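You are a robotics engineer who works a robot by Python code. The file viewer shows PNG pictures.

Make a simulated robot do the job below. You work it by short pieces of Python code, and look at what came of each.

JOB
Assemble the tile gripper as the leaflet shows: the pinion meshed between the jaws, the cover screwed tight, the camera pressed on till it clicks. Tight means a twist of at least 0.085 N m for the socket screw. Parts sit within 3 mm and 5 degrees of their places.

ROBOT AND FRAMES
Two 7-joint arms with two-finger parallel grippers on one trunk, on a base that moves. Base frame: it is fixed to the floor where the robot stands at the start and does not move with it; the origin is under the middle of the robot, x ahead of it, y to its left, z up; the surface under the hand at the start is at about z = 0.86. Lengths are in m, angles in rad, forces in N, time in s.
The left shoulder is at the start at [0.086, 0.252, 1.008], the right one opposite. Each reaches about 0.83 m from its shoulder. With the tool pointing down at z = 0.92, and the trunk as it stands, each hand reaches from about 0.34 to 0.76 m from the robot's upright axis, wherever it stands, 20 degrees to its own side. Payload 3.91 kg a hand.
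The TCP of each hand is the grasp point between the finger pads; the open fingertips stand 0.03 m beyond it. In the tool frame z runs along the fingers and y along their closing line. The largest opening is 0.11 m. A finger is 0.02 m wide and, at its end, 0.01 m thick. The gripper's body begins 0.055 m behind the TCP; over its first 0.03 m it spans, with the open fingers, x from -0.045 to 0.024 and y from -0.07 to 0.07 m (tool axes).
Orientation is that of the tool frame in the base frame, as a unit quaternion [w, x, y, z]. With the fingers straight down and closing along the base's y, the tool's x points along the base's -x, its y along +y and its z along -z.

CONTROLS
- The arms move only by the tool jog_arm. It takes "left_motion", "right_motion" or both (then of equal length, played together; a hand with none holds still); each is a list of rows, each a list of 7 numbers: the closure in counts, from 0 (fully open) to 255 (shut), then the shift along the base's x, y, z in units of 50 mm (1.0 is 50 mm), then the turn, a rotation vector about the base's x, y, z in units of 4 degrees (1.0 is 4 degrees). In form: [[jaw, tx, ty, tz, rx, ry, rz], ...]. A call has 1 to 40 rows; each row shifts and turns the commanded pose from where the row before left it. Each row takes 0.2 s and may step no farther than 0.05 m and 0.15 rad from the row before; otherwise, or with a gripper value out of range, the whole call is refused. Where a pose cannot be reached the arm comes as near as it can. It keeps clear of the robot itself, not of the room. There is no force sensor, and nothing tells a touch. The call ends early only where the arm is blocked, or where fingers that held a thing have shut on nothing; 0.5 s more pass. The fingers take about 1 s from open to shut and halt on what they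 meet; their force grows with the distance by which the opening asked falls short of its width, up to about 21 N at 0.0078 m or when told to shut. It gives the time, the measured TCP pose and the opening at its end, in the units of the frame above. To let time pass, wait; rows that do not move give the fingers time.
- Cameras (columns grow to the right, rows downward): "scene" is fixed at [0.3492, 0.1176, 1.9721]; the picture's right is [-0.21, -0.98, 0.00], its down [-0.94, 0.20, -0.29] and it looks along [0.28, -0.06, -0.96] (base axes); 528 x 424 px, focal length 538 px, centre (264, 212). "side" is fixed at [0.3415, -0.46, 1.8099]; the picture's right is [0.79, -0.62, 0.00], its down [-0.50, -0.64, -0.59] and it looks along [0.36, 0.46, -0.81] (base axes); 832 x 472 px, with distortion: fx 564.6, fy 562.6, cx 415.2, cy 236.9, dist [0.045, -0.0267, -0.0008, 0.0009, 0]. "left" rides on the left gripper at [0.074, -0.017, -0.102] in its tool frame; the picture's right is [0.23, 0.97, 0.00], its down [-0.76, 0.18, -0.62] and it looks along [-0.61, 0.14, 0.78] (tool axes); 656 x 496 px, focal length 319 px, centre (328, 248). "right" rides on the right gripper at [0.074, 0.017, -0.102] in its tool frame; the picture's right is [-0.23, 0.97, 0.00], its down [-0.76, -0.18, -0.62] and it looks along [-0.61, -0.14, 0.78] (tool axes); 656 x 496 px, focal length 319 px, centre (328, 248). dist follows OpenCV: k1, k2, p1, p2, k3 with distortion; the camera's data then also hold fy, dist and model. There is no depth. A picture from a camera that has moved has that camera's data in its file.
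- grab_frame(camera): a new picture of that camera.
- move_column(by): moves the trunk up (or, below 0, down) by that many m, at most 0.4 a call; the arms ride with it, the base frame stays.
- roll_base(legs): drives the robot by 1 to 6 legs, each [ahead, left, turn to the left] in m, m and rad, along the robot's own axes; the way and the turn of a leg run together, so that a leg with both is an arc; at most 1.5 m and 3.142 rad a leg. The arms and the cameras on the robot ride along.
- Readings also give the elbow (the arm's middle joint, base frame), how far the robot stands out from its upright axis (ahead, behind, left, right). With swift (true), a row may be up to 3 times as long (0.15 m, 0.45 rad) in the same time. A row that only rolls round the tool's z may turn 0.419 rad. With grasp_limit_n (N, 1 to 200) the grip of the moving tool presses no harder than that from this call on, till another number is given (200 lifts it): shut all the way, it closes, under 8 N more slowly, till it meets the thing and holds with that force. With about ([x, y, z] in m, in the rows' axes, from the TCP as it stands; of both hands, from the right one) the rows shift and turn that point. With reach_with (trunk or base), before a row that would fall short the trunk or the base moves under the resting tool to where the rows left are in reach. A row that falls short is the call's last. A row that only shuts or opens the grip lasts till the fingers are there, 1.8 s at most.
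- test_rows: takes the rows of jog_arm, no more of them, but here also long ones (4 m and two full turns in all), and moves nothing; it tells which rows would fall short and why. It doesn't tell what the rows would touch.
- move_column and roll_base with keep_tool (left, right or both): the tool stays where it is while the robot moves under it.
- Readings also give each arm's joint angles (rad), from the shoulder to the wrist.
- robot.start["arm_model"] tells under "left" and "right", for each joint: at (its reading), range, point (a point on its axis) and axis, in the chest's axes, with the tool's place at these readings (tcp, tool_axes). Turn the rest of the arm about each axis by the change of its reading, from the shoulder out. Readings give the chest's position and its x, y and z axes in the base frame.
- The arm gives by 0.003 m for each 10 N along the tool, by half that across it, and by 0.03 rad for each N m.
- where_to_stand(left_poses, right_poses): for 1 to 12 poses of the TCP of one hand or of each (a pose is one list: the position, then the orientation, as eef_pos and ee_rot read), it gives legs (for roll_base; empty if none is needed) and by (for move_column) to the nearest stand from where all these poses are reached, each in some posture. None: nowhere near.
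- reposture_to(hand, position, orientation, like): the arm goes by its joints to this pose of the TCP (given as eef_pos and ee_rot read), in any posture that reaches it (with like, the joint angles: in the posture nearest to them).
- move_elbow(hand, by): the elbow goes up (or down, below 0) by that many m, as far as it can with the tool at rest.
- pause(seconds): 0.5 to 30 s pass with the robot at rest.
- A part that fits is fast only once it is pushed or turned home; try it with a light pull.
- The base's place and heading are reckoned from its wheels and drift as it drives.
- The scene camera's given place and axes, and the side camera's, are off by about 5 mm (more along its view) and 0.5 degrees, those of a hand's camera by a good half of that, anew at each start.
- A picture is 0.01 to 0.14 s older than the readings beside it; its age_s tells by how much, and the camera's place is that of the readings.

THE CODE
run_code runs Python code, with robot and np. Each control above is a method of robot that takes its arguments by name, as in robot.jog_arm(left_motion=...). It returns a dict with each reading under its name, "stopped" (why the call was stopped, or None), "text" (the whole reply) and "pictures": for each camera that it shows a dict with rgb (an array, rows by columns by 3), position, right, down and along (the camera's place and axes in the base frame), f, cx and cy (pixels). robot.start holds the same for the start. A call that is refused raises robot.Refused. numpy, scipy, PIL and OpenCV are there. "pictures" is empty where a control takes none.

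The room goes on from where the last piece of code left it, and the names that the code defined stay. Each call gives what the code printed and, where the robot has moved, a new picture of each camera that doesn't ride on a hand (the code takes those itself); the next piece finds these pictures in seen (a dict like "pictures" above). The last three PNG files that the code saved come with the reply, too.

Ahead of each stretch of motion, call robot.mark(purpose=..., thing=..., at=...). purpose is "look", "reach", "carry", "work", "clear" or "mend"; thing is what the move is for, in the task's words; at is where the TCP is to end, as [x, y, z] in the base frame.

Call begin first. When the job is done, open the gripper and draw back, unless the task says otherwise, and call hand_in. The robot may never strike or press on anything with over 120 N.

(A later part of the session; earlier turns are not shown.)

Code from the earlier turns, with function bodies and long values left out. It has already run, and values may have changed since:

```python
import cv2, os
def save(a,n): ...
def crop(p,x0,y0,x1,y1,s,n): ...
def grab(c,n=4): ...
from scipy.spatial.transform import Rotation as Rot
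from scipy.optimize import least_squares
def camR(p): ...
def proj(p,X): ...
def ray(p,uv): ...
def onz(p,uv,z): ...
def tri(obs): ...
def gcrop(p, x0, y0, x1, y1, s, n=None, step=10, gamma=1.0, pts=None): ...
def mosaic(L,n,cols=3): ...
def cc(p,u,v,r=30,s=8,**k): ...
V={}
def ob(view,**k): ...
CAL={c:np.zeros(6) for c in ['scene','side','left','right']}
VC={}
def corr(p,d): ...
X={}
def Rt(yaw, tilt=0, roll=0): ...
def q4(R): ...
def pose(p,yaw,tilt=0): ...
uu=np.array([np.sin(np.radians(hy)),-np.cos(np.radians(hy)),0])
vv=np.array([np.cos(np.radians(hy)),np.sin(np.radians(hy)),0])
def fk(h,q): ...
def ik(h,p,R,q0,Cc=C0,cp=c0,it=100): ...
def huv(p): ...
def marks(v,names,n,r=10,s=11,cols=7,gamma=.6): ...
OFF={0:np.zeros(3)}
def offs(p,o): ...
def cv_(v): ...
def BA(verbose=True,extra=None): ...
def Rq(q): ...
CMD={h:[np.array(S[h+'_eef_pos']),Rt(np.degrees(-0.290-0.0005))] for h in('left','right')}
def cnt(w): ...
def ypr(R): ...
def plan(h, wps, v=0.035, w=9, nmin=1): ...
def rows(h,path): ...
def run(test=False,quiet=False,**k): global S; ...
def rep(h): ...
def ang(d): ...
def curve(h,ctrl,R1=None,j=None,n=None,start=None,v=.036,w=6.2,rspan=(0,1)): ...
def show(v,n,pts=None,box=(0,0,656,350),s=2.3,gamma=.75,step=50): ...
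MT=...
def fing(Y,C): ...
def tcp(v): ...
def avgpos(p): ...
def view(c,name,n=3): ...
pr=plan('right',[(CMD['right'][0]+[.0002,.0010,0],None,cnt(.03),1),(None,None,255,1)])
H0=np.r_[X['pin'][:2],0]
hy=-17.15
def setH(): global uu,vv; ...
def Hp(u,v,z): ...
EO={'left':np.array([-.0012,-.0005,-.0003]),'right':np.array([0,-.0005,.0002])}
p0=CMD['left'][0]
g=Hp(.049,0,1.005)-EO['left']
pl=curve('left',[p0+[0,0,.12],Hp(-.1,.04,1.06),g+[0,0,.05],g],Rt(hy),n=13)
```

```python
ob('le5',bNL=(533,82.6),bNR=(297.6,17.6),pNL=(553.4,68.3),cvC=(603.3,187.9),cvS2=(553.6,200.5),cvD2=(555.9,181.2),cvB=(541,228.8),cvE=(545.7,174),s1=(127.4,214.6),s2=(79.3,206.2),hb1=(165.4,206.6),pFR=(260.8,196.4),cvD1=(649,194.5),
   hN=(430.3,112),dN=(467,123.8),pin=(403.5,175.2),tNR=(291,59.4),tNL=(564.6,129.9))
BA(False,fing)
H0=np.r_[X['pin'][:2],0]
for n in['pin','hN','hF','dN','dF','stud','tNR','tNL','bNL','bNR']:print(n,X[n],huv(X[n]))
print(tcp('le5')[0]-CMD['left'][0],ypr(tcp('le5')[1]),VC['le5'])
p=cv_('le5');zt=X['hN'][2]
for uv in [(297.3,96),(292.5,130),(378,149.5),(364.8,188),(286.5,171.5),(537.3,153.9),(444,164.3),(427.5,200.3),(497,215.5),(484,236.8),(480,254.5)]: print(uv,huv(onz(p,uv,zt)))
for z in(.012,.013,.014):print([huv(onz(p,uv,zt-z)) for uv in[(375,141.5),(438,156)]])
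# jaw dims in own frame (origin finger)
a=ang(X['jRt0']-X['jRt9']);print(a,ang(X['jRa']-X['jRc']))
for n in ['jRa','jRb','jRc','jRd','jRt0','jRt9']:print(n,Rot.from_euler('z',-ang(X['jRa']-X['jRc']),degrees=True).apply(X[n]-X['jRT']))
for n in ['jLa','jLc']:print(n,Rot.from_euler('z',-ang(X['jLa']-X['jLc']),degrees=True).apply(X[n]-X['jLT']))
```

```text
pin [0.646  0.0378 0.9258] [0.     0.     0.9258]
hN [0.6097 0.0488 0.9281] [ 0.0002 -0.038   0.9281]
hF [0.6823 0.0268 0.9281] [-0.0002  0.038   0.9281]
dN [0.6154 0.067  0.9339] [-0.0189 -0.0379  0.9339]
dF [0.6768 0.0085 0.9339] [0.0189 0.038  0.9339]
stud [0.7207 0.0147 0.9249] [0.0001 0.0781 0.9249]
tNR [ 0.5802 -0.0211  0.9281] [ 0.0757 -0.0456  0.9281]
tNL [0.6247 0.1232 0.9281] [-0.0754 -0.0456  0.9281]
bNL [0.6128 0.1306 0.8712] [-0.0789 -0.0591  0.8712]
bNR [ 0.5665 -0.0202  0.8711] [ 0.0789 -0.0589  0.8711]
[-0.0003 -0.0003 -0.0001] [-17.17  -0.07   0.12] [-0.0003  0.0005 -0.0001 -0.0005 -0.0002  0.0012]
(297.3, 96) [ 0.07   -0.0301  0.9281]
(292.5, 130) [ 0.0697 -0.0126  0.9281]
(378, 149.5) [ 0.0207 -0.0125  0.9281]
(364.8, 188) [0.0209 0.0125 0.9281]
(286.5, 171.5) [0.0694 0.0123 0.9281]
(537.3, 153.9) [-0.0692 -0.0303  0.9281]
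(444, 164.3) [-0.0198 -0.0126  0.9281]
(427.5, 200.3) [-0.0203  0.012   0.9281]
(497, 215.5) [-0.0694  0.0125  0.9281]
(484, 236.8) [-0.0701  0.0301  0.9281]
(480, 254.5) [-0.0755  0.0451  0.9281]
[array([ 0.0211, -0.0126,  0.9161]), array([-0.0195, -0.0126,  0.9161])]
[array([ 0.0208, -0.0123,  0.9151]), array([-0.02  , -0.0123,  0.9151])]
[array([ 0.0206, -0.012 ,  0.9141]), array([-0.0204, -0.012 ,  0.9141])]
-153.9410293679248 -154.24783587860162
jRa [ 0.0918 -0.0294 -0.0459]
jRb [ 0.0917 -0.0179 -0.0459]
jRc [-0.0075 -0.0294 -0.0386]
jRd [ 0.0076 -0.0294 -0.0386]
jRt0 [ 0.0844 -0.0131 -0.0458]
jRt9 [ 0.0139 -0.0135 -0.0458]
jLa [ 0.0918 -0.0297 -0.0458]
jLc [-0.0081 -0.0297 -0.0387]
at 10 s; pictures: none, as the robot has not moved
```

```python
from scipy.ndimage import map_coordinates,gaussian_filter1d
def seg(a,b,ds=.002,trim=.0015):
    a=np.array(a,float);b=np.array(b,float);L=np.linalg.norm(b-a);t=(b-a)/L
    s=np.linspace(trim,L-trim,max(2,int(L/ds)));return np.c_[a+np.outer(s,t),np.tile(t,(len(s),1))]
def circ(c,r,a0=0,a1=360,n=16):
    a=np.radians(np.linspace(a0,a1,n,endpoint=(a1-a0)<360))
    return np.c_[c[0]+r*np.cos(a),c[1]+r*np.sin(a),0*a+c[2],-np.sin(a),np.cos(a),0*a]
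def xf(E,R,t): return np.c_[R.apply(E[:,:3])+t,R.apply(E[:,3:])]
def findedges(p,E,r=2.5,img=None,thr=1.5):
    uv=proj(p,E[:,:3]);t=proj(p,E[:,:3]+1e-4*E[:,3:])-uv;t/=np.linalg.norm(t,axis=1)[:,None];nn=np.c_[-t[:,1],t[:,0]]
    s=np.arange(-r-1,r+1.01,.1);im=(p['rgb'] if img is None else img).astype(float)
    if im.ndim==2: im=im[...,None]
    G=0
    for c in range(im.shape[2]):
        pr=0
        for o in(-.6,0,.6):
            q=uv[:,None]+s[None,:,None]*nn[:,None]+o*t[:,None]-.5
            pr=pr+map_coordinates(im[...,c],[q[...,1],q[...,0]],order=1,mode='nearest')/3
        G=G+(gaussian_filter1d(pr,5,axis=1,order=1)*10)**2
    G=np.sqrt(G)[:,10:-10];s=s[10:-10];k=G.argmax(1);g=G.max(1)
    ok=(k>0)&(k<len(s)-1)&(g>thr)&(uv[:,0]>3)&(uv[:,0]<im.shape[1]-3)&(uv[:,1]>3)&(uv[:,1]<im.shape[0]-3)
    return uv+s[k][:,None]*nn,nn,ok,g
def overlay(p,E,box,s,n=None,gamma=.6,meas=None):
    a=gcrop(p,*box,s,gamma=gamma,step=20)
    for u,v in proj(p,E[:,:3]): cv2.circle(a,(int((u-box[0])*s),int((v-box[1])*s)),1,(255,0,0),-1)
    if meas is not None:
        for u,v in meas: cv2.circle(a,(int((u-box[0])*s),int((v-box[1])*s)),1,(0,255,0),-1)
    if n: save(a,n)
    return a
ZH=.9281
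def mm(*a): return np.array(a,float)/1e3
def HE():
    L=[]
    for s in(1,-1):
        L+=[seg(mm(-75.5,45.5*s,0),mm(75.5,45.5*s,0)),seg(mm(75.5*s,-45.5,0),mm(75.5*s,45.5,0)),seg(mm(-69.6,30.1*s,0),mm(69.6,30.1*s,0)),seg(mm(20.5*s,-12.4,0),mm(20.5*s,12.4,0)),circ(mm(0,38*s,0),.003)]
        for t in(1,-1): L+=[seg(mm(20.5*s,12.4*t,0),mm(69.6*s,12.4*t,0)),seg(mm(69.6*s,12.4*t,0),mm(69.6*s,30.1*t,0))]
    return np.vstack(L)
def RH(): return Rot.from_euler('z',hy-90,degrees=True)
def HW(E): return xf(E,RH(),H0+[0,0,ZH])
def occl(p,uv,polys=()):
    # True where the picture shows gripper or given polygons
    im=p['rgb'].astype(float)+1;h=p['cam'];m=np.zeros(im.shape[:2],np.uint8);c=corr(MT[h],CAL[h]);w=p['S'][h+'_gripper_width']/2
    for s in(1,-1):
        for (y1,z0,z1,a) in((.011,.031,-.06,.011),(.018,.012,-.06,.013)):
            B=np.array([[x,s*y,z] for x in(-a,a) for y in(w,w+y1) for z in(z0,z1)])
            cv2.fillConvexPoly(m,cv2.convexHull(proj(c,B).astype(np.int32)),1)
    cv2.fillPoly(m,[np.int32([[0,262],[656,343],[656,496],[0,496]] if h=='left' else [[0,340],[656,252],[656,496],[0,496]])],1)
    for q in polys: cv2.fillConvexPoly(m,cv2.convexHull(np.int32(q)),1)
    m=cv2.dilate(m,np.ones((7,7),np.uint8))
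    u=np.clip(uv[:,0].astype(int),0,655);v=np.clip(uv[:,1].astype(int),0,495)
    return m[v,u]>0
def fitview(v,E,polys=(),rs=(4,2.5,1.5),srot=.001,pts=()):
    E=E[~occl(V[v],proj(cv_(v),E[:,:3]),polys)]
    base=offs(V[v],OFF.get(V[v]['stand']));C=CAL[V[v]['cam']]
    for r in rs:
        m,nn,ok,g=findedges(cv_(v),E,r)
        def f(x):
            p=corr(base,C+x)
            return np.concatenate([((proj(p,E[ok,:3])-m[ok])*nn[ok]).sum(1)/.6,x/np.array([.001]*3+[srot]*3)]+[(proj(p,a)-b)/.3 for a,b in pts])
        s=least_squares(f,VC.get(v,np.zeros(6)),x_scale=1e-3,loss='soft_l1',f_scale=1);VC[v]=s.x
    p,R=tcp(v)
    print(v,'n',ok.sum(),'med res px',round(np.median(np.abs(s.fun[:ok.sum()]))*.6,2),'corr',np.round(s.x*1e3,1),'tcp huv',huv(p),ypr(R),'act-cmd',np.round((p-V[v]['cmd'][0])*1e3,2))
    return E,m[ok]
def box(x0,x1,y0,y1,z0,z1): return np.array([[x,y,z] for x in(x0,x1) for y in(y0,y1) for z in(z0,z1)])/1e3
JB=[box(-7.7,91.8,-29.5,-13,0,12),box(-7.7,7.7,-29.5,7.7,12,19),box(-7.5,7.5,-7.5,7.5,19,58)]
def jawE(h):
    L=[seg(mm(8,-29.5,12),mm(91.8,-29.5,12)),seg(mm(91.8,-29.5,12),mm(91.8,-18,12),.001),circ(mm(0,0,57.8),.0046),seg(mm(-7.7,-29.5,19),mm(7.7,-29.5,19)),seg(mm(-7.7,-29.5,19),mm(-7.7,-8,19)),seg(mm(7.7,-17,19),mm(7.7,-8,19))]
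    return np.vstack(L)
def fitobj(p,E,R,t,sig,rs=(4,2,1.5),piv=np.zeros(3),img=None):
    # corrections in the object's frame about piv
    def ps(x):
        R2=R*Rot.from_rotvec(x[3:]);return R2,t+R.apply(x[:3]+piv)-R2.apply(piv)
    x=np.zeros(6)
    for r in rs:
        m,nn,ok,g=findedges(p,xf(E,*ps(x)),r,img=img)
        f=lambda x:np.r_[((proj(p,xf(E[ok],*ps(x))[:,:3])-m[ok])*nn[ok]).sum(1)/.5,x/np.array(sig)]
        s=least_squares(f,x,x_scale=1e-3,loss='soft_l1',f_scale=1.5);x=s.x
    print('obj n',ok.sum(),'res',round(np.median(np.abs(s.fun[:ok.sum()]))*.5,2),np.round(x*1e3,2))
    return ps(x)+(m[ok],)
def TC(v): 
    h=V[v]['cam'];return dict(corr(MT[h],CAL[h]),rgb=V[v]['rgb'],cam=h,S=V[v]['S'])
# jaw in the left hand
p3,R3=tcp('le3');Rj=R3.inv()*Rot.from_euler('z',ang(X['jLa']-X['jLc']),degrees=True);tj=R3.inv().apply(X['jLT']-[0,0,.0578]-p3)
E=jawE('left');E=E[(E[:,2]>.05)|((E[:,0]>.048)&(E[:,2]<.013))]
for v in('le4','le5'): RjL,tjL,m=fitobj(TC(v),E,Rj,tj,[.002,.002,.0002,.001,.001,.03],piv=mm(0,0,45))
print(tjL)
a=overlay(TC('le5'),xf(jawE('left'),RjL,tjL),(280,160,480,270),7.5,'b.png',meas=m)
E,m=fitview('le5',HW(HE()),[proj(TC('le5'),RjL.apply(b)+tjL) for b in JB])
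overlay(cv_('le5'),E,(255,40,585,270),4.6,'a.png',meas=m)
def jawrep(v,Rj,tj):
    p,R=tcp(v)
    for q in(mm(0,0,0),mm(-7.7,-21.3,0),mm(91.8,-21.3,0)): print(q,huv(R.apply(Rj.apply(q)+tj)+p))
jawrep('le5',RjL,tjL)
```

```text
obj n 47 res 0.12 [ 1.15  0.4  -0.11  0.27  0.34 -3.27]
obj n 48 res 0.22 [ 0.95  0.38  0.05 -0.01 -0.4  -1.84]
[-0.0009 -0.0004  0.0616]
le5 n 361 med res px 0.33 corr [ 0.1  0.9 -0.1  0.1 -2.7  1.2] tcp huv [0.0485 0.0009 1.0053] [-17.26  -0.08   0.  ] act-cmd [-0.1  -0.18  0.03]
[0. 0. 0.] [0.0488 0.0018 0.9437]
[-0.0077 -0.0213  0.    ] [0.0567 0.023  0.9438]
[ 0.0918 -0.0213  0.    ] [-0.0428  0.0237  0.9435]
at 10 s; pictures: b.png, a.png
```

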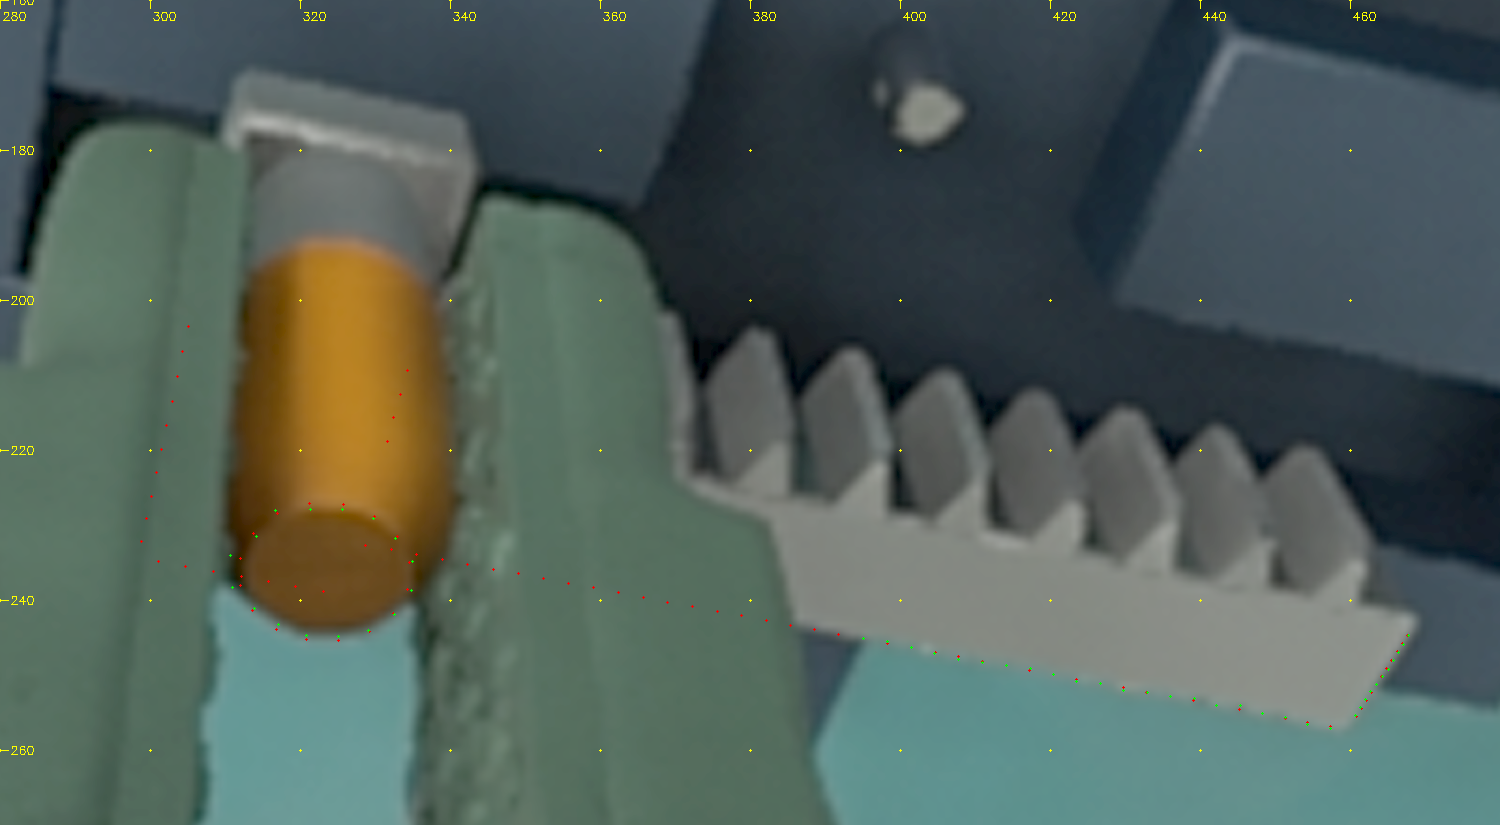

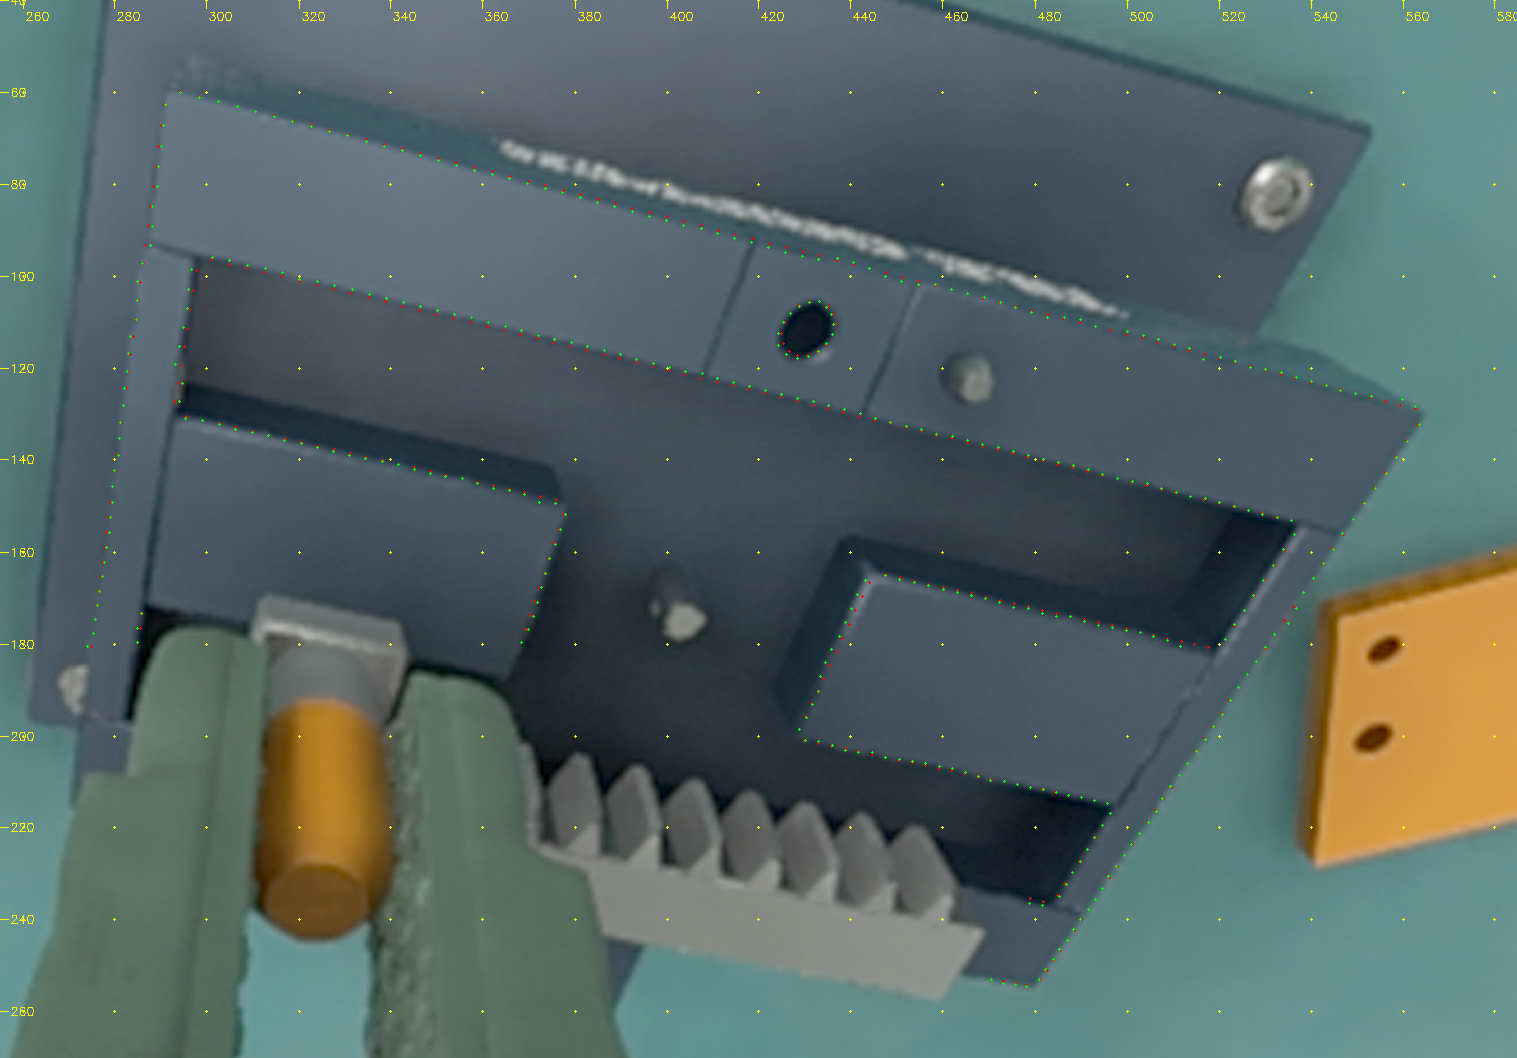

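```python
def dH(u,v,z): return (u*uu+v*vv+np.array([0,0,z]))/1e3
def Rz(d): return Rot.from_euler('z',d,degrees=True)
def step(h,d,yaw=0,j=None,n=2,R=None,**k):
    run(**{h:curve(h,[CMD[h][0]+d],(Rz(yaw) if R is None else R)*CMD[h][1],j,n=n)},**k)
step('left',dH(.2,-1.8,-13),.4)
view('left','le6')
def chk(v,Rj,tj,n='a.png',box=(230,40,620,290)):
    E,m=fitview(v,HW(HE()),[proj(TC(v),Rj.apply(b)+tj) for b in JB]+[proj(cv_(v),b) for b in PLACED])
    overlay(cv_(v),E,box,1500/(box[2]-box[0]),n,meas=m);jawrep(v,Rj,tj)
PLACED=[]
chk('le6',RjL,tjL)
```

```text
left t 11.2 pos [ 0.6306 -0.0087  0.9924] err mm [-0.3 -0.4  0.1] ypr [-16.91   0.02  -0.11] cmd [-16.75  -0.     0.  ] w 0.0131 q [2.585, -0.021, -1.567, 1.257, 1.953, -1.686, 1.3] chest [0.2394, 0.1825, 1.0192]
le6 n 363 med res px 0.3 corr [-0.1  0.4  0.6  0.5 -0.2 -1.2] tcp huv [ 0.0491 -0.001   0.9922] [-16.74  -0.16   0.02] act-cmd [-0.29 -0.56 -0.12]
[0. 0. 0.] [ 0.0494 -0.0002  0.9305]
[-0.0077 -0.0213  0.    ] [0.0571 0.0211 0.9306]
[ 0.0918 -0.0213  0.    ] [-0.0424  0.0209  0.9303]
at 11 s; pictures: scene, side, a.png
```

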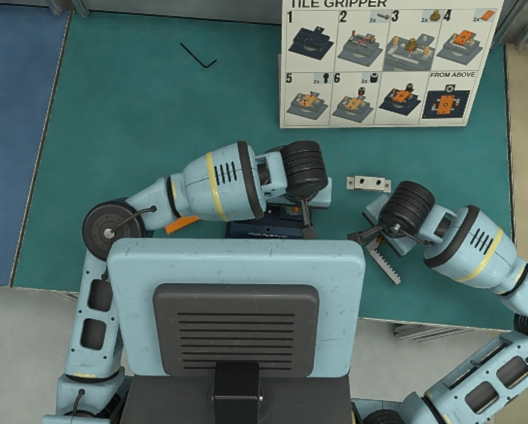

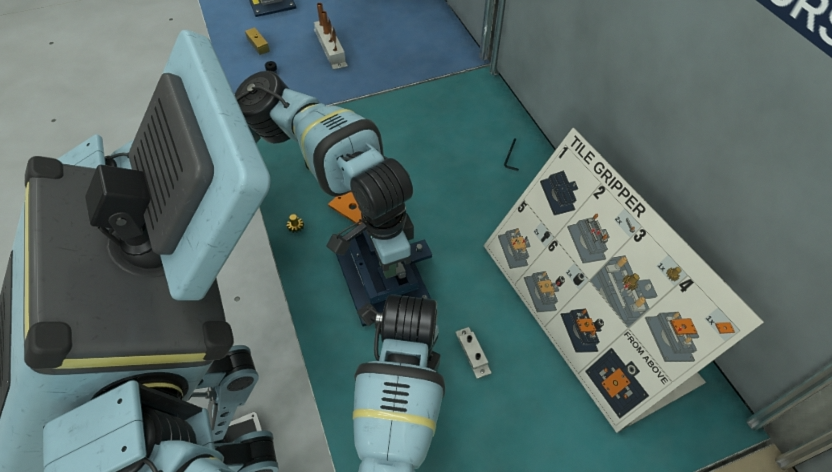

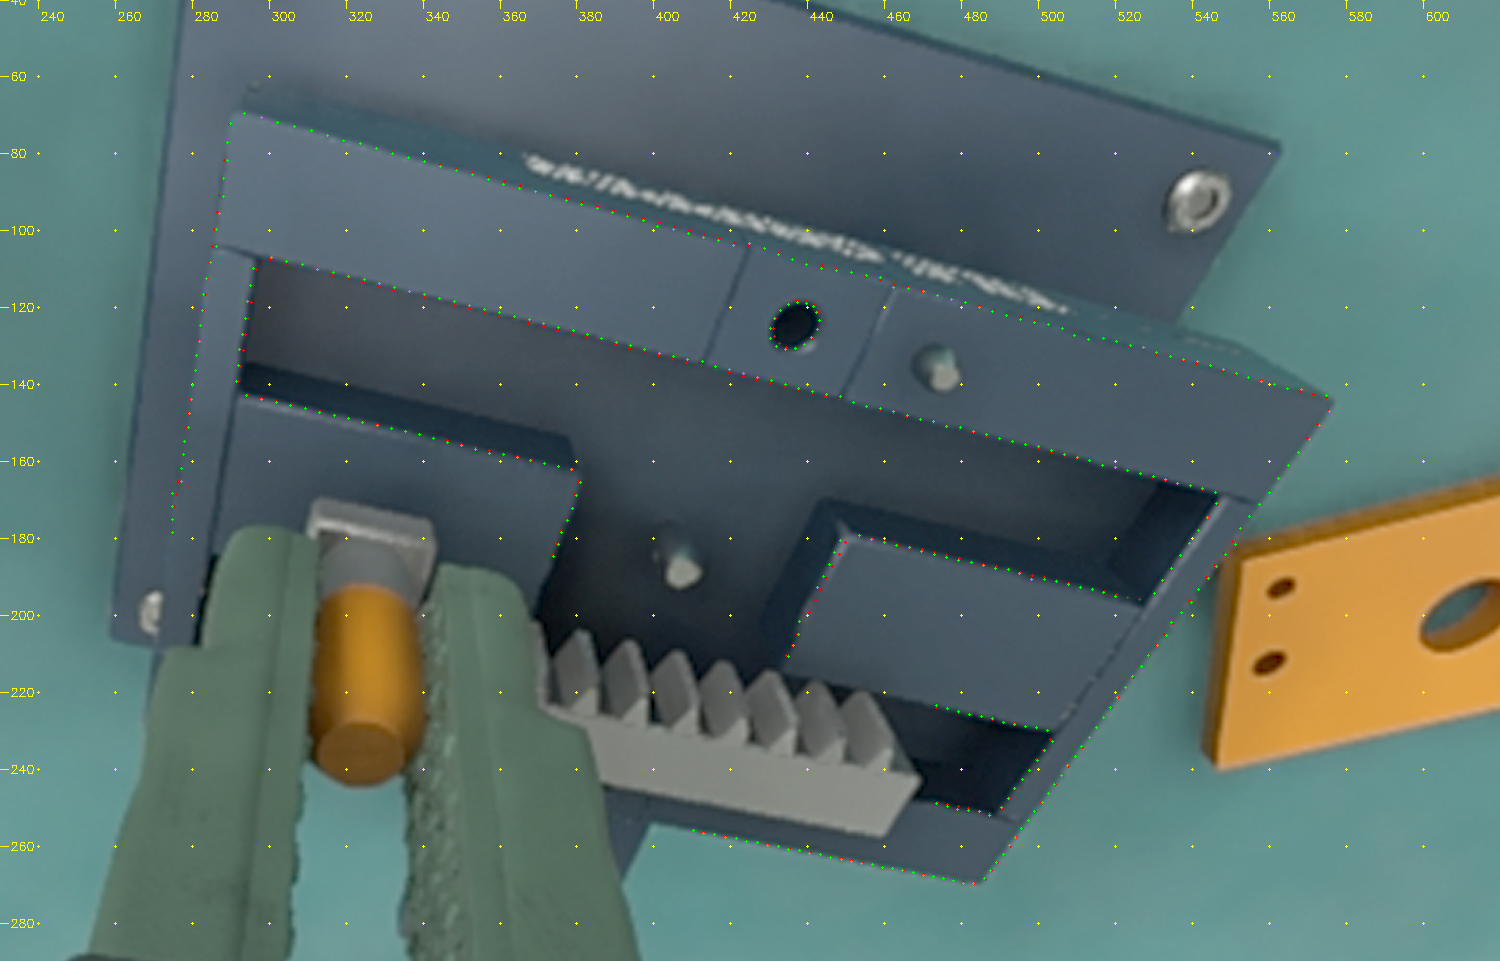

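```python
step('left',dH(-.2,.25,-7),-.08,n=2)
view('left','le7');chk('le7',RjL,tjL)
EL=jawE('left');EL=EL[(EL[:,2]>.05)|((EL[:,0]>.048)&(EL[:,2]<.013))]
_=fitobj(TC('le7'),EL,RjL,tjL,[.002,.002,.0002,.001,.001,.03],piv=mm(0,0,45))
```

```text
left t 12.0 pos [ 0.6305 -0.0085  0.9914] err mm [-0.7 -0.3  6.1] ypr [-16.91   0.23   0.03] cmd [-16.83  -0.     0.  ] w 0.0131 q [2.581, -0.021, -1.567, 1.26, 1.946, -1.682, 1.302] chest [0.2366, 0.1845, 1.0192]
le7 n 365 med res px 0.3 corr [-0.2  0.5  0.4  0.7 -0.5 -0.7] tcp huv [ 0.0493 -0.0015  0.9915] [-16.77   0.17  -0.08] act-cmd [-1.15 -0.7   6.18]
[0. 0. 0.] [ 0.0497 -0.0004  0.9298]
[-0.0077 -0.0213  0.    ] [0.0574 0.0209 0.93  ]
[ 0.0918 -0.0213  0.    ] [-0.0421  0.0208  0.9296]
obj n 47 res 0.17 [ 0.14  0.1   0.29 -0.34 -5.96 -2.49]
at 12 s; pictures: scene, side, a.png
```

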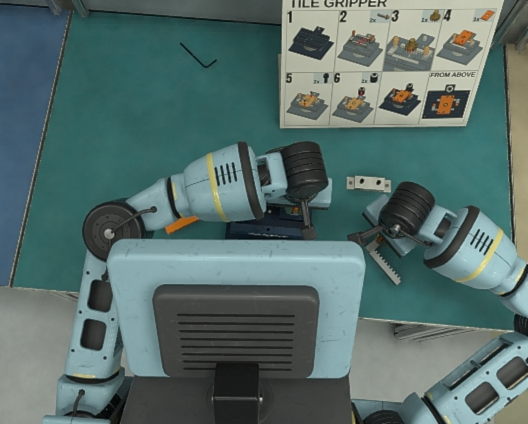

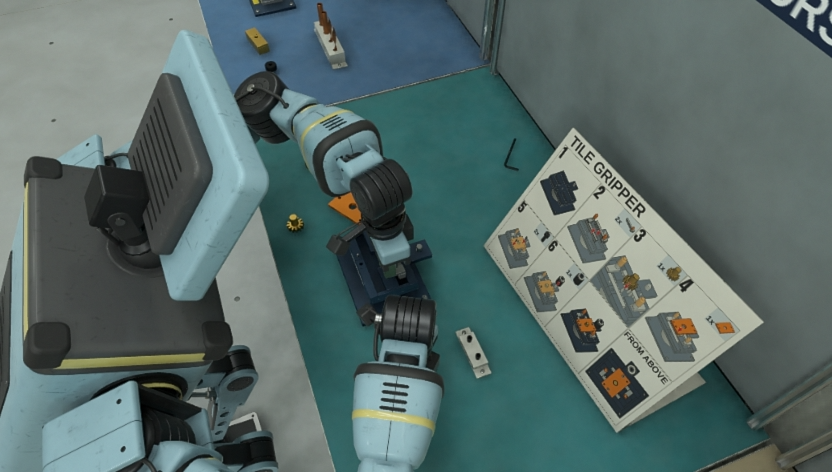

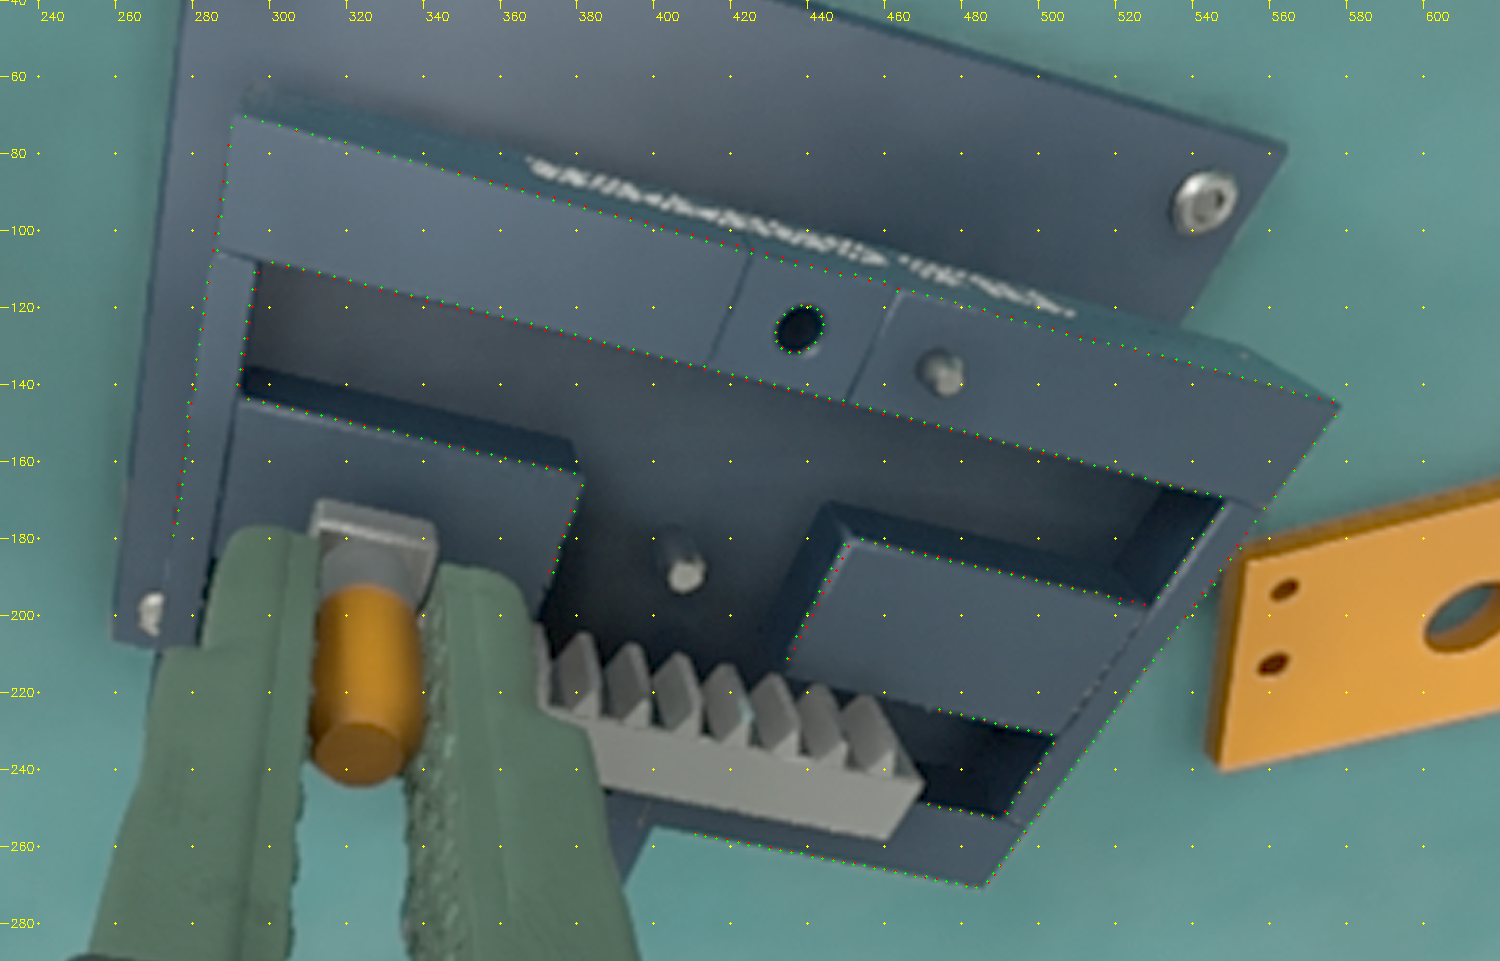

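```python
mosaic([gcrop(V['le7'],400,195,515,265,13,gamma=.5),gcrop(V['le3'],400,195,515,265,13,gamma=.6)],'a.png',1)
gcrop(V['ri3'],120,95,360,200,6.3,'b.png',gamma=.8)
p=cv_('le7')
for nm,a,b in[('far block edge L',(-69,12.4),(-48,12.4)),('near block edge L',(-69,-12.4),(-22,-12.4)),('near block R',(69,-12.4),(22,-12.4)),('near wall',(-69,-30.1),(69,-30.1)),('far wall',(-69,30.1),(-56,30.1)),('far outer',(-75,45.5),(-15,45.5)),('near outer',(75,-45.5),(35,-45.5))]:
    out=[]
    for v in('le5','le6','le7'):
        m,nn,ok,g=findedges(cv_(v),HW(seg(mm(*a,0),mm(*b,0),.001)),2)
        out.append(np.median([(onz(cv_(v),q,ZH)-H0)@vv for q in m[ok]])*1e3)
    print(nm,np.round(out,2))
```

```text
far block edge L [12.4  12.33 12.33]
near block edge L [-12.16 -12.17 -12.23]
near block R [-12.23 -12.29 -12.29]
near wall [-30.41 -30.4  -30.43]
far wall [30.73 30.41 30.33]
far outer [45.76 45.58 45.67]
near outer [-45.37 -45.42 -45.46]
at 12 s; pictures: a.png, b.png
```

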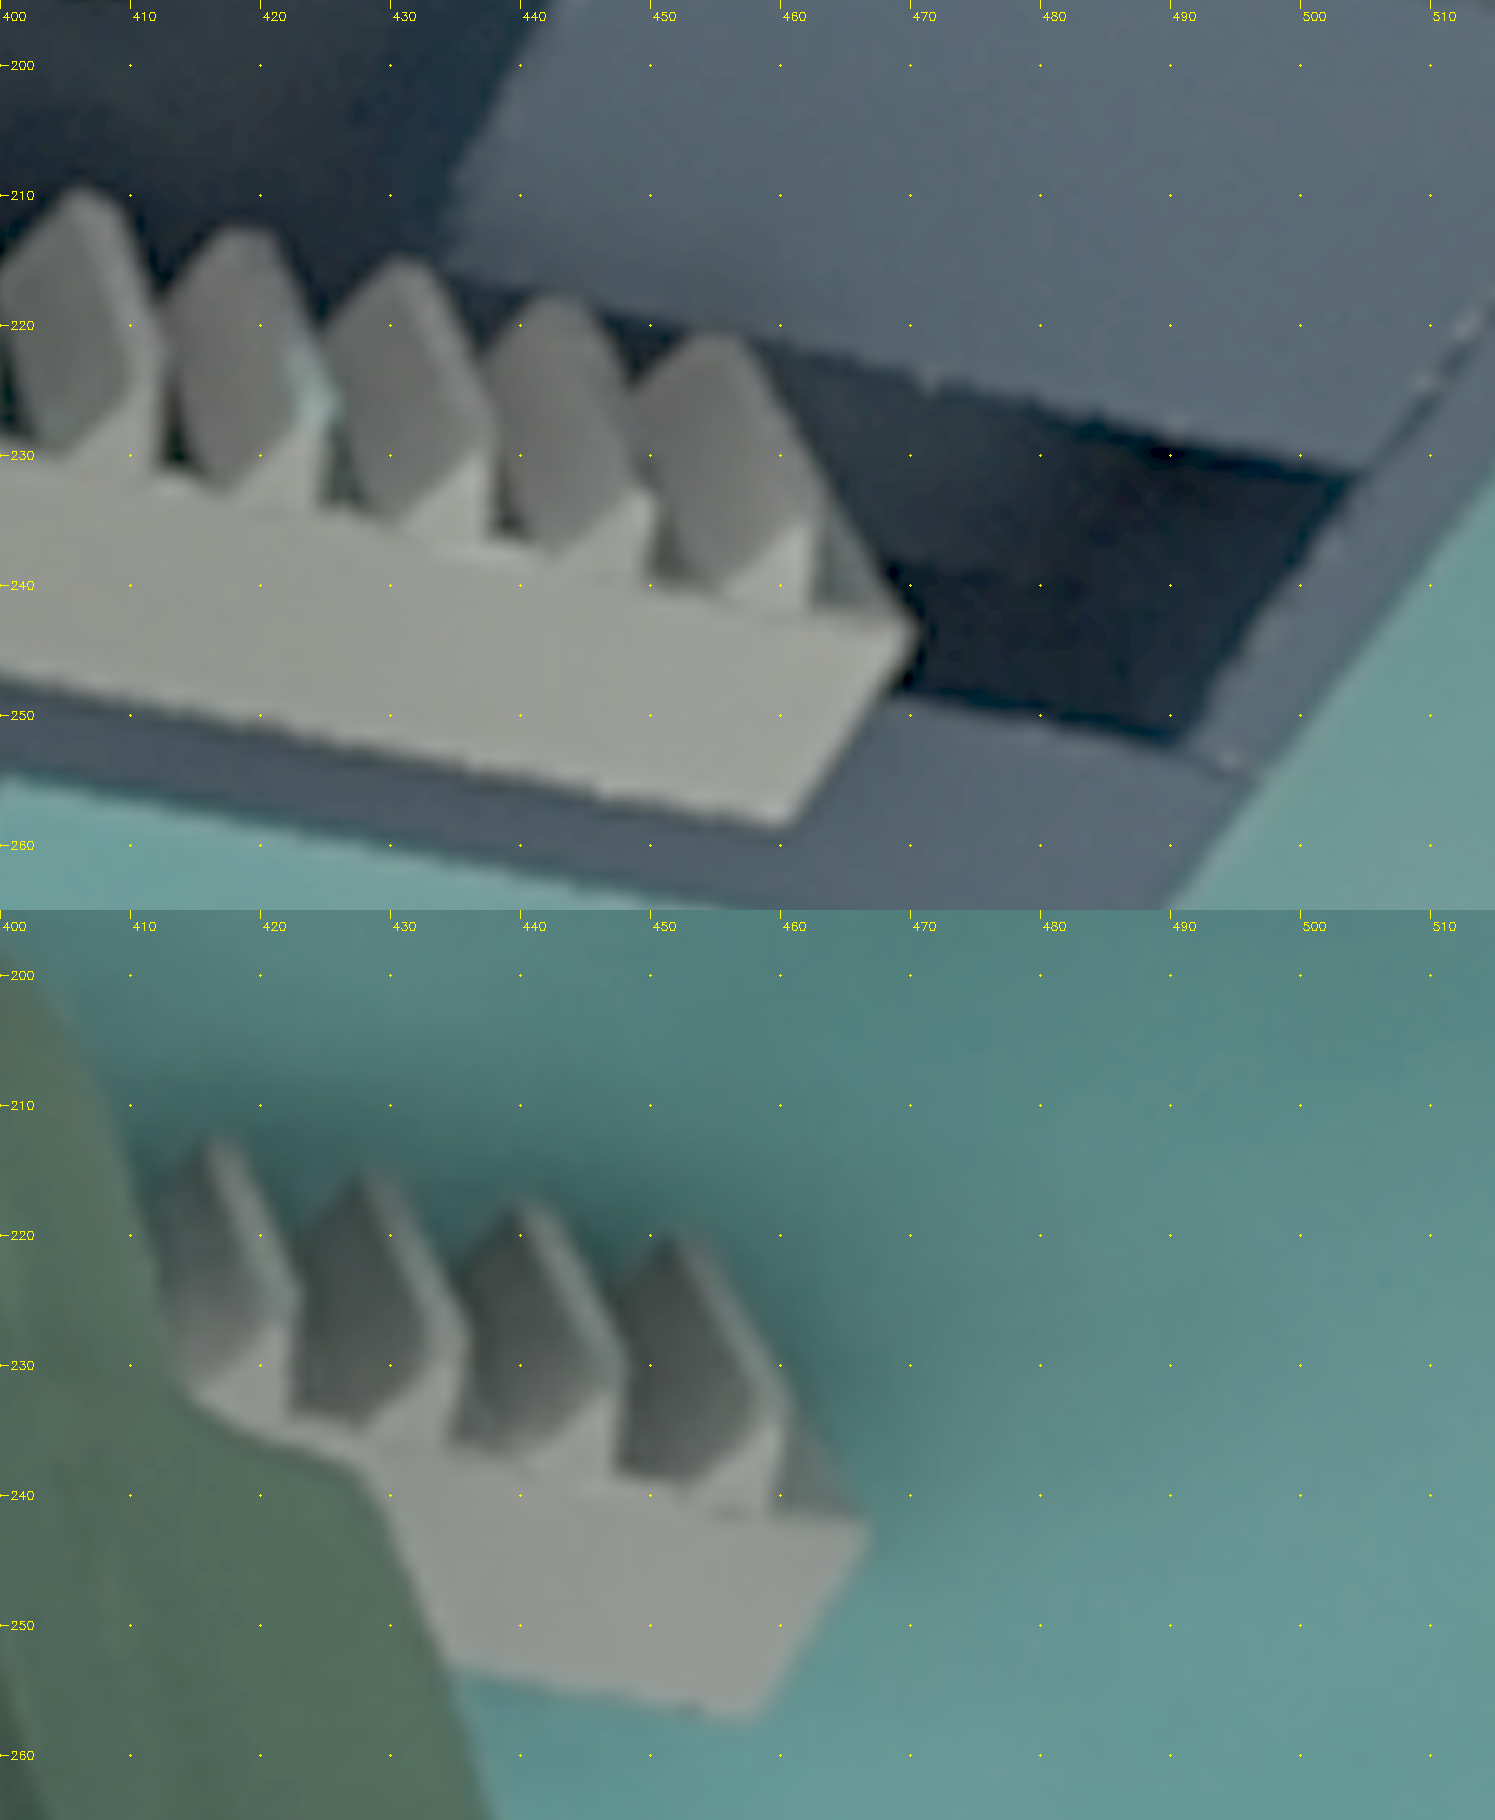

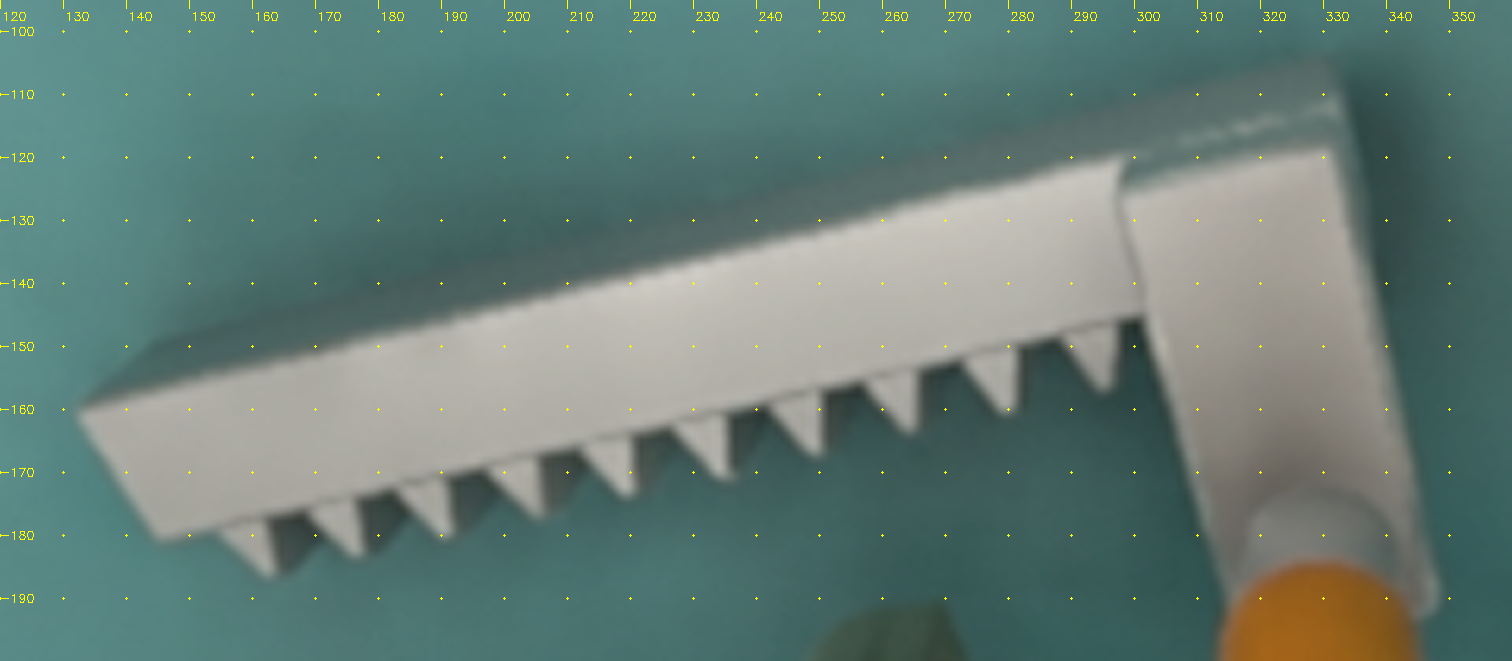

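```python
def zof(v,uv,xy):
    p=cv_(v);s=least_squares(lambda z:proj(p,[xy[0],xy[1],z[0]])-uv,[.87]);return round(s.x[0],4),np.round(s.fun,1)
print(zof('ri3',(145.5,148.8),X['jRa']),zof('ri3',(330.3,103.5),X['jRc']),zof('le3',(55,166.5),X['cvB']),zof('le2',(120.8,127.8),X['cvB']),X['jRa'],X['cvB'])
p=cv_('le7')
for z in(.9281,):print([huv(onz(p,uv,z)) for uv in[(407,209.3),(419,212.2),(431.3,214.7),(443,217.6),(455,220.4)]])
for z in (.941,.9416):print([huv(onz(p,uv,z)) for uv in[(460.5,259),(400,247),(471,243),(461.8,234.8),(449.3,232.3)]])
```

```text
(np.float64(0.8584), array([0.1, 0.1])) (np.float64(0.8569), array([ 1.5, -0. ])) (np.float64(0.8594), array([0.6, 0.9])) (np.float64(0.8594), array([0.4, 0.7])) [ 0.4541 -0.1876  0.8731] [0.7379 0.1791 0.8673]
[array([-0.0035,  0.0114,  0.9281]), array([-0.0113,  0.0116,  0.9281]), array([-0.0192,  0.0116,  0.9281]), array([-0.027 ,  0.0119,  0.9281]), array([-0.035 ,  0.0121,  0.9281])]
[array([-0.0438,  0.0305,  0.941 ]), array([-0.004 ,  0.0302,  0.941 ]), array([-0.0438,  0.0176,  0.941 ]), array([-0.0356,  0.0134,  0.941 ]), array([-0.0277,  0.0134,  0.941 ])]
[array([-0.0434,  0.03  ,  0.9416]), array([-0.0037,  0.0298,  0.9416]), array([-0.0434,  0.0172,  0.9416]), array([-0.0352,  0.013 ,  0.9416]), array([-0.0274,  0.013 ,  0.9416])]
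at 12 s; pictures: none, as the robot has not moved
```

```python
c=CMD['left'][0]
run(left=plan('left',[(c+dH(0,.1,5),None,None,1),(c+dH(0,.6,5),Rz(.08)*CMD['left'][1],None,2),(c+dH(0,.6,3.5),None,None,1)]))
view('left','le8');chk('le8',RjL,tjL)
_=fitobj(TC('le8'),EL,RjL,tjL,[.002,.002,.0002,.001,.001,.03],piv=mm(0,0,45))
```

```text
left t 13.2 pos [ 0.6316 -0.0087  0.9894] err mm [-0.2 -0.3  0.6] ypr [-16.91   0.02  -0.11] cmd [-16.75  -0.     0.  ] w 0.0131 q [2.576, -0.021, -1.567, 1.258, 1.944, -1.684, 1.299] chest [0.2375, 0.1828, 1.018]
le8 n 362 med res px 0.33 corr [-0.3  0.2  1.   0.8 -0.5 -0.2] tcp huv [0.0488 0.0002 0.9884] [-16.74  -0.12  -0.  ] act-cmd [ 0.03 -0.58 -0.37]
[0. 0. 0.] [0.0492 0.001  0.9268]
[-0.0077 -0.0213  0.    ] [0.0568 0.0223 0.9268]
[ 0.0918 -0.0213  0.    ] [-0.0427  0.0221  0.9266]
obj n 48 res 0.1 [ 0.08  0.13  0.31 -0.37 -4.78 -2.82]
at 13 s; pictures: scene, side, a.png
```

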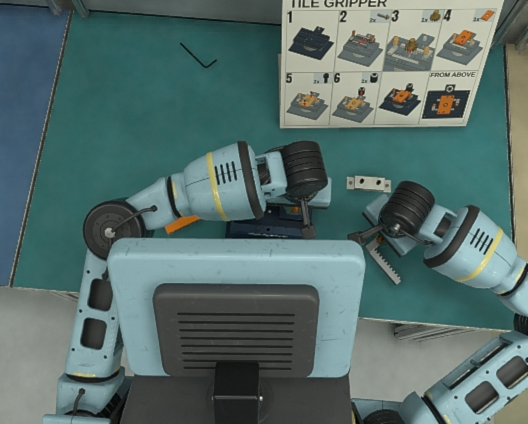

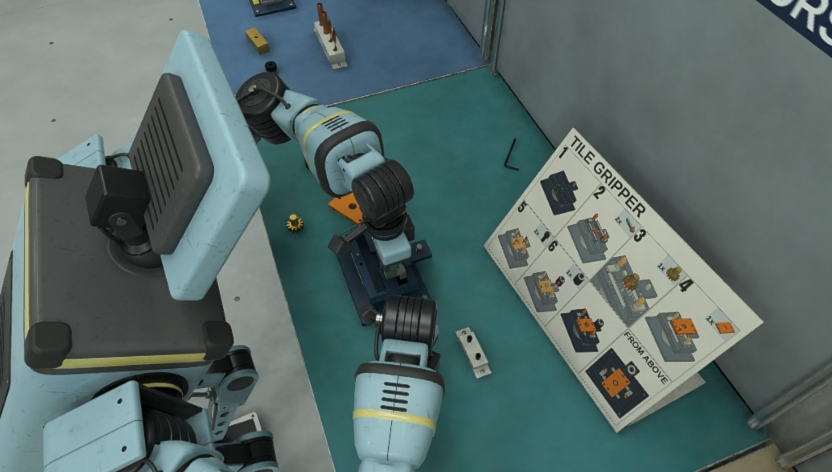

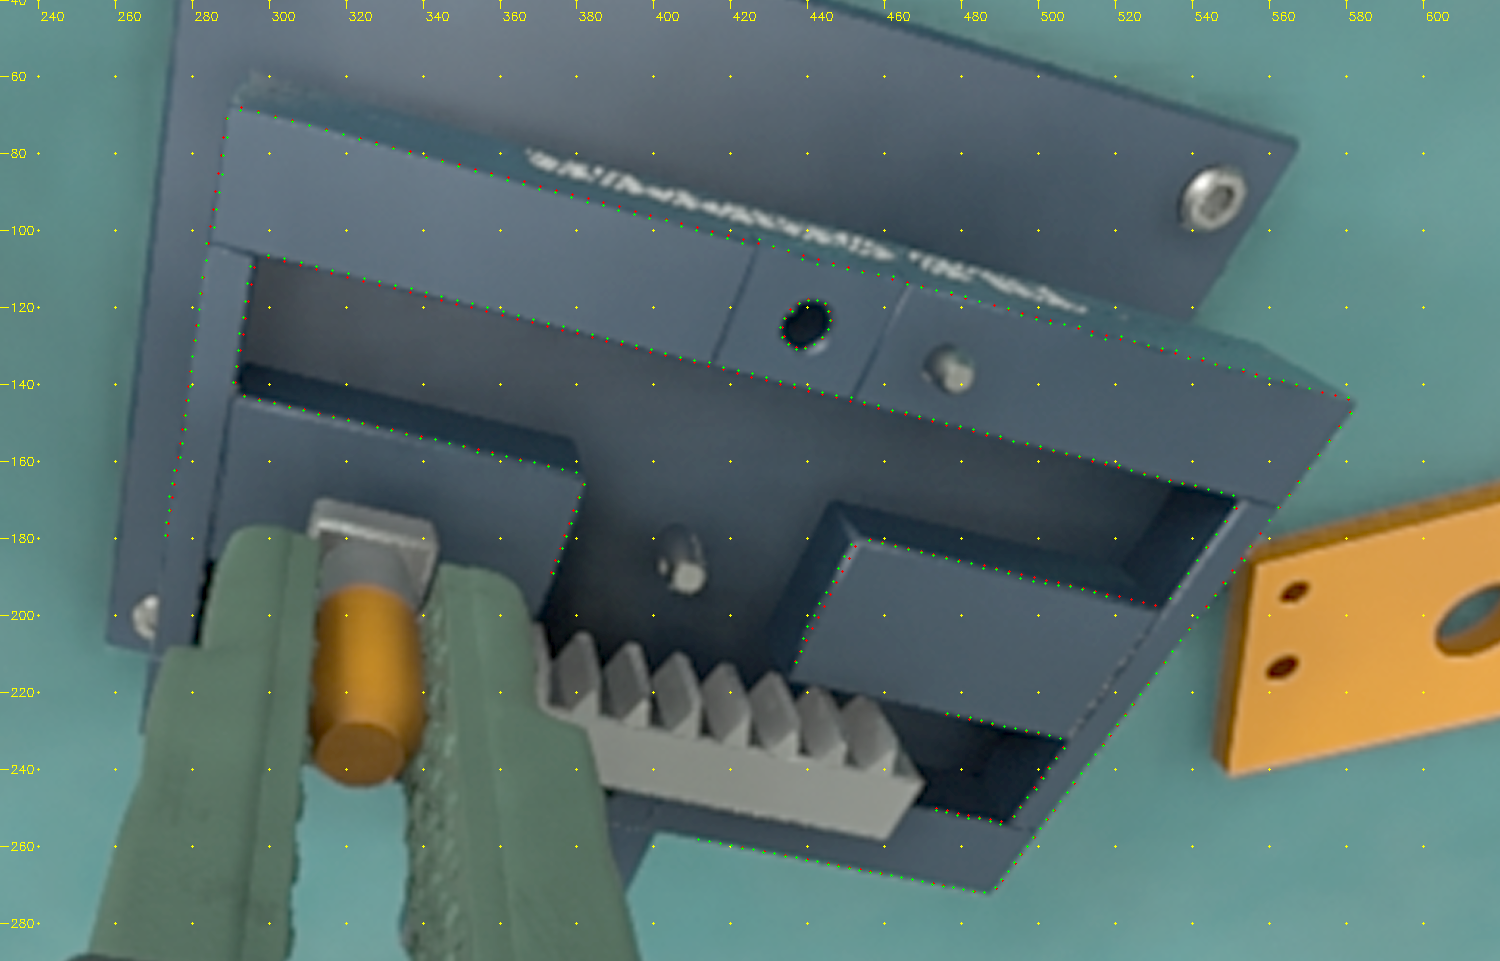

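```python
step('left',dH(0,-.15,-11.7),0,n=3)
view('left','le9');chk('le9',RjL,tjL)
_=fitobj(TC('le9'),EL,RjL,tjL,[.002,.002,.0002,.001,.001,.03],piv=mm(0,0,45))
```

```text
left t 14.1 pos [ 0.6299 -0.0091  0.9775] err mm [-1.7 -0.8  0.4] ypr [-16.91   0.11   0.02] cmd [-16.75  -0.     0.  ] w 0.0131 q [2.557, -0.016, -1.574, 1.279, 1.93, -1.667, 1.309] chest [0.2374, 0.1829, 1.018]
le9 n 366 med res px 0.31 corr [ 0.1  0.8  1.4  0.6 -0.6 -0.8] tcp huv [ 0.0491 -0.0002  0.977 ] [-16.79  -0.1   -0.  ] act-cmd [-0.28 -0.75 -0.12]
[0. 0. 0.] [0.0494 0.0006 0.9153]
[-0.0077 -0.0213  0.    ] [0.0571 0.0219 0.9154]
[ 0.0918 -0.0213  0.    ] [-0.0424  0.0218  0.9151]
obj n 48 res 0.11 [ 0.28  0.19  0.27 -0.37 -3.59 -2.6 ]
at 14 s; pictures: scene, side, a.png
```

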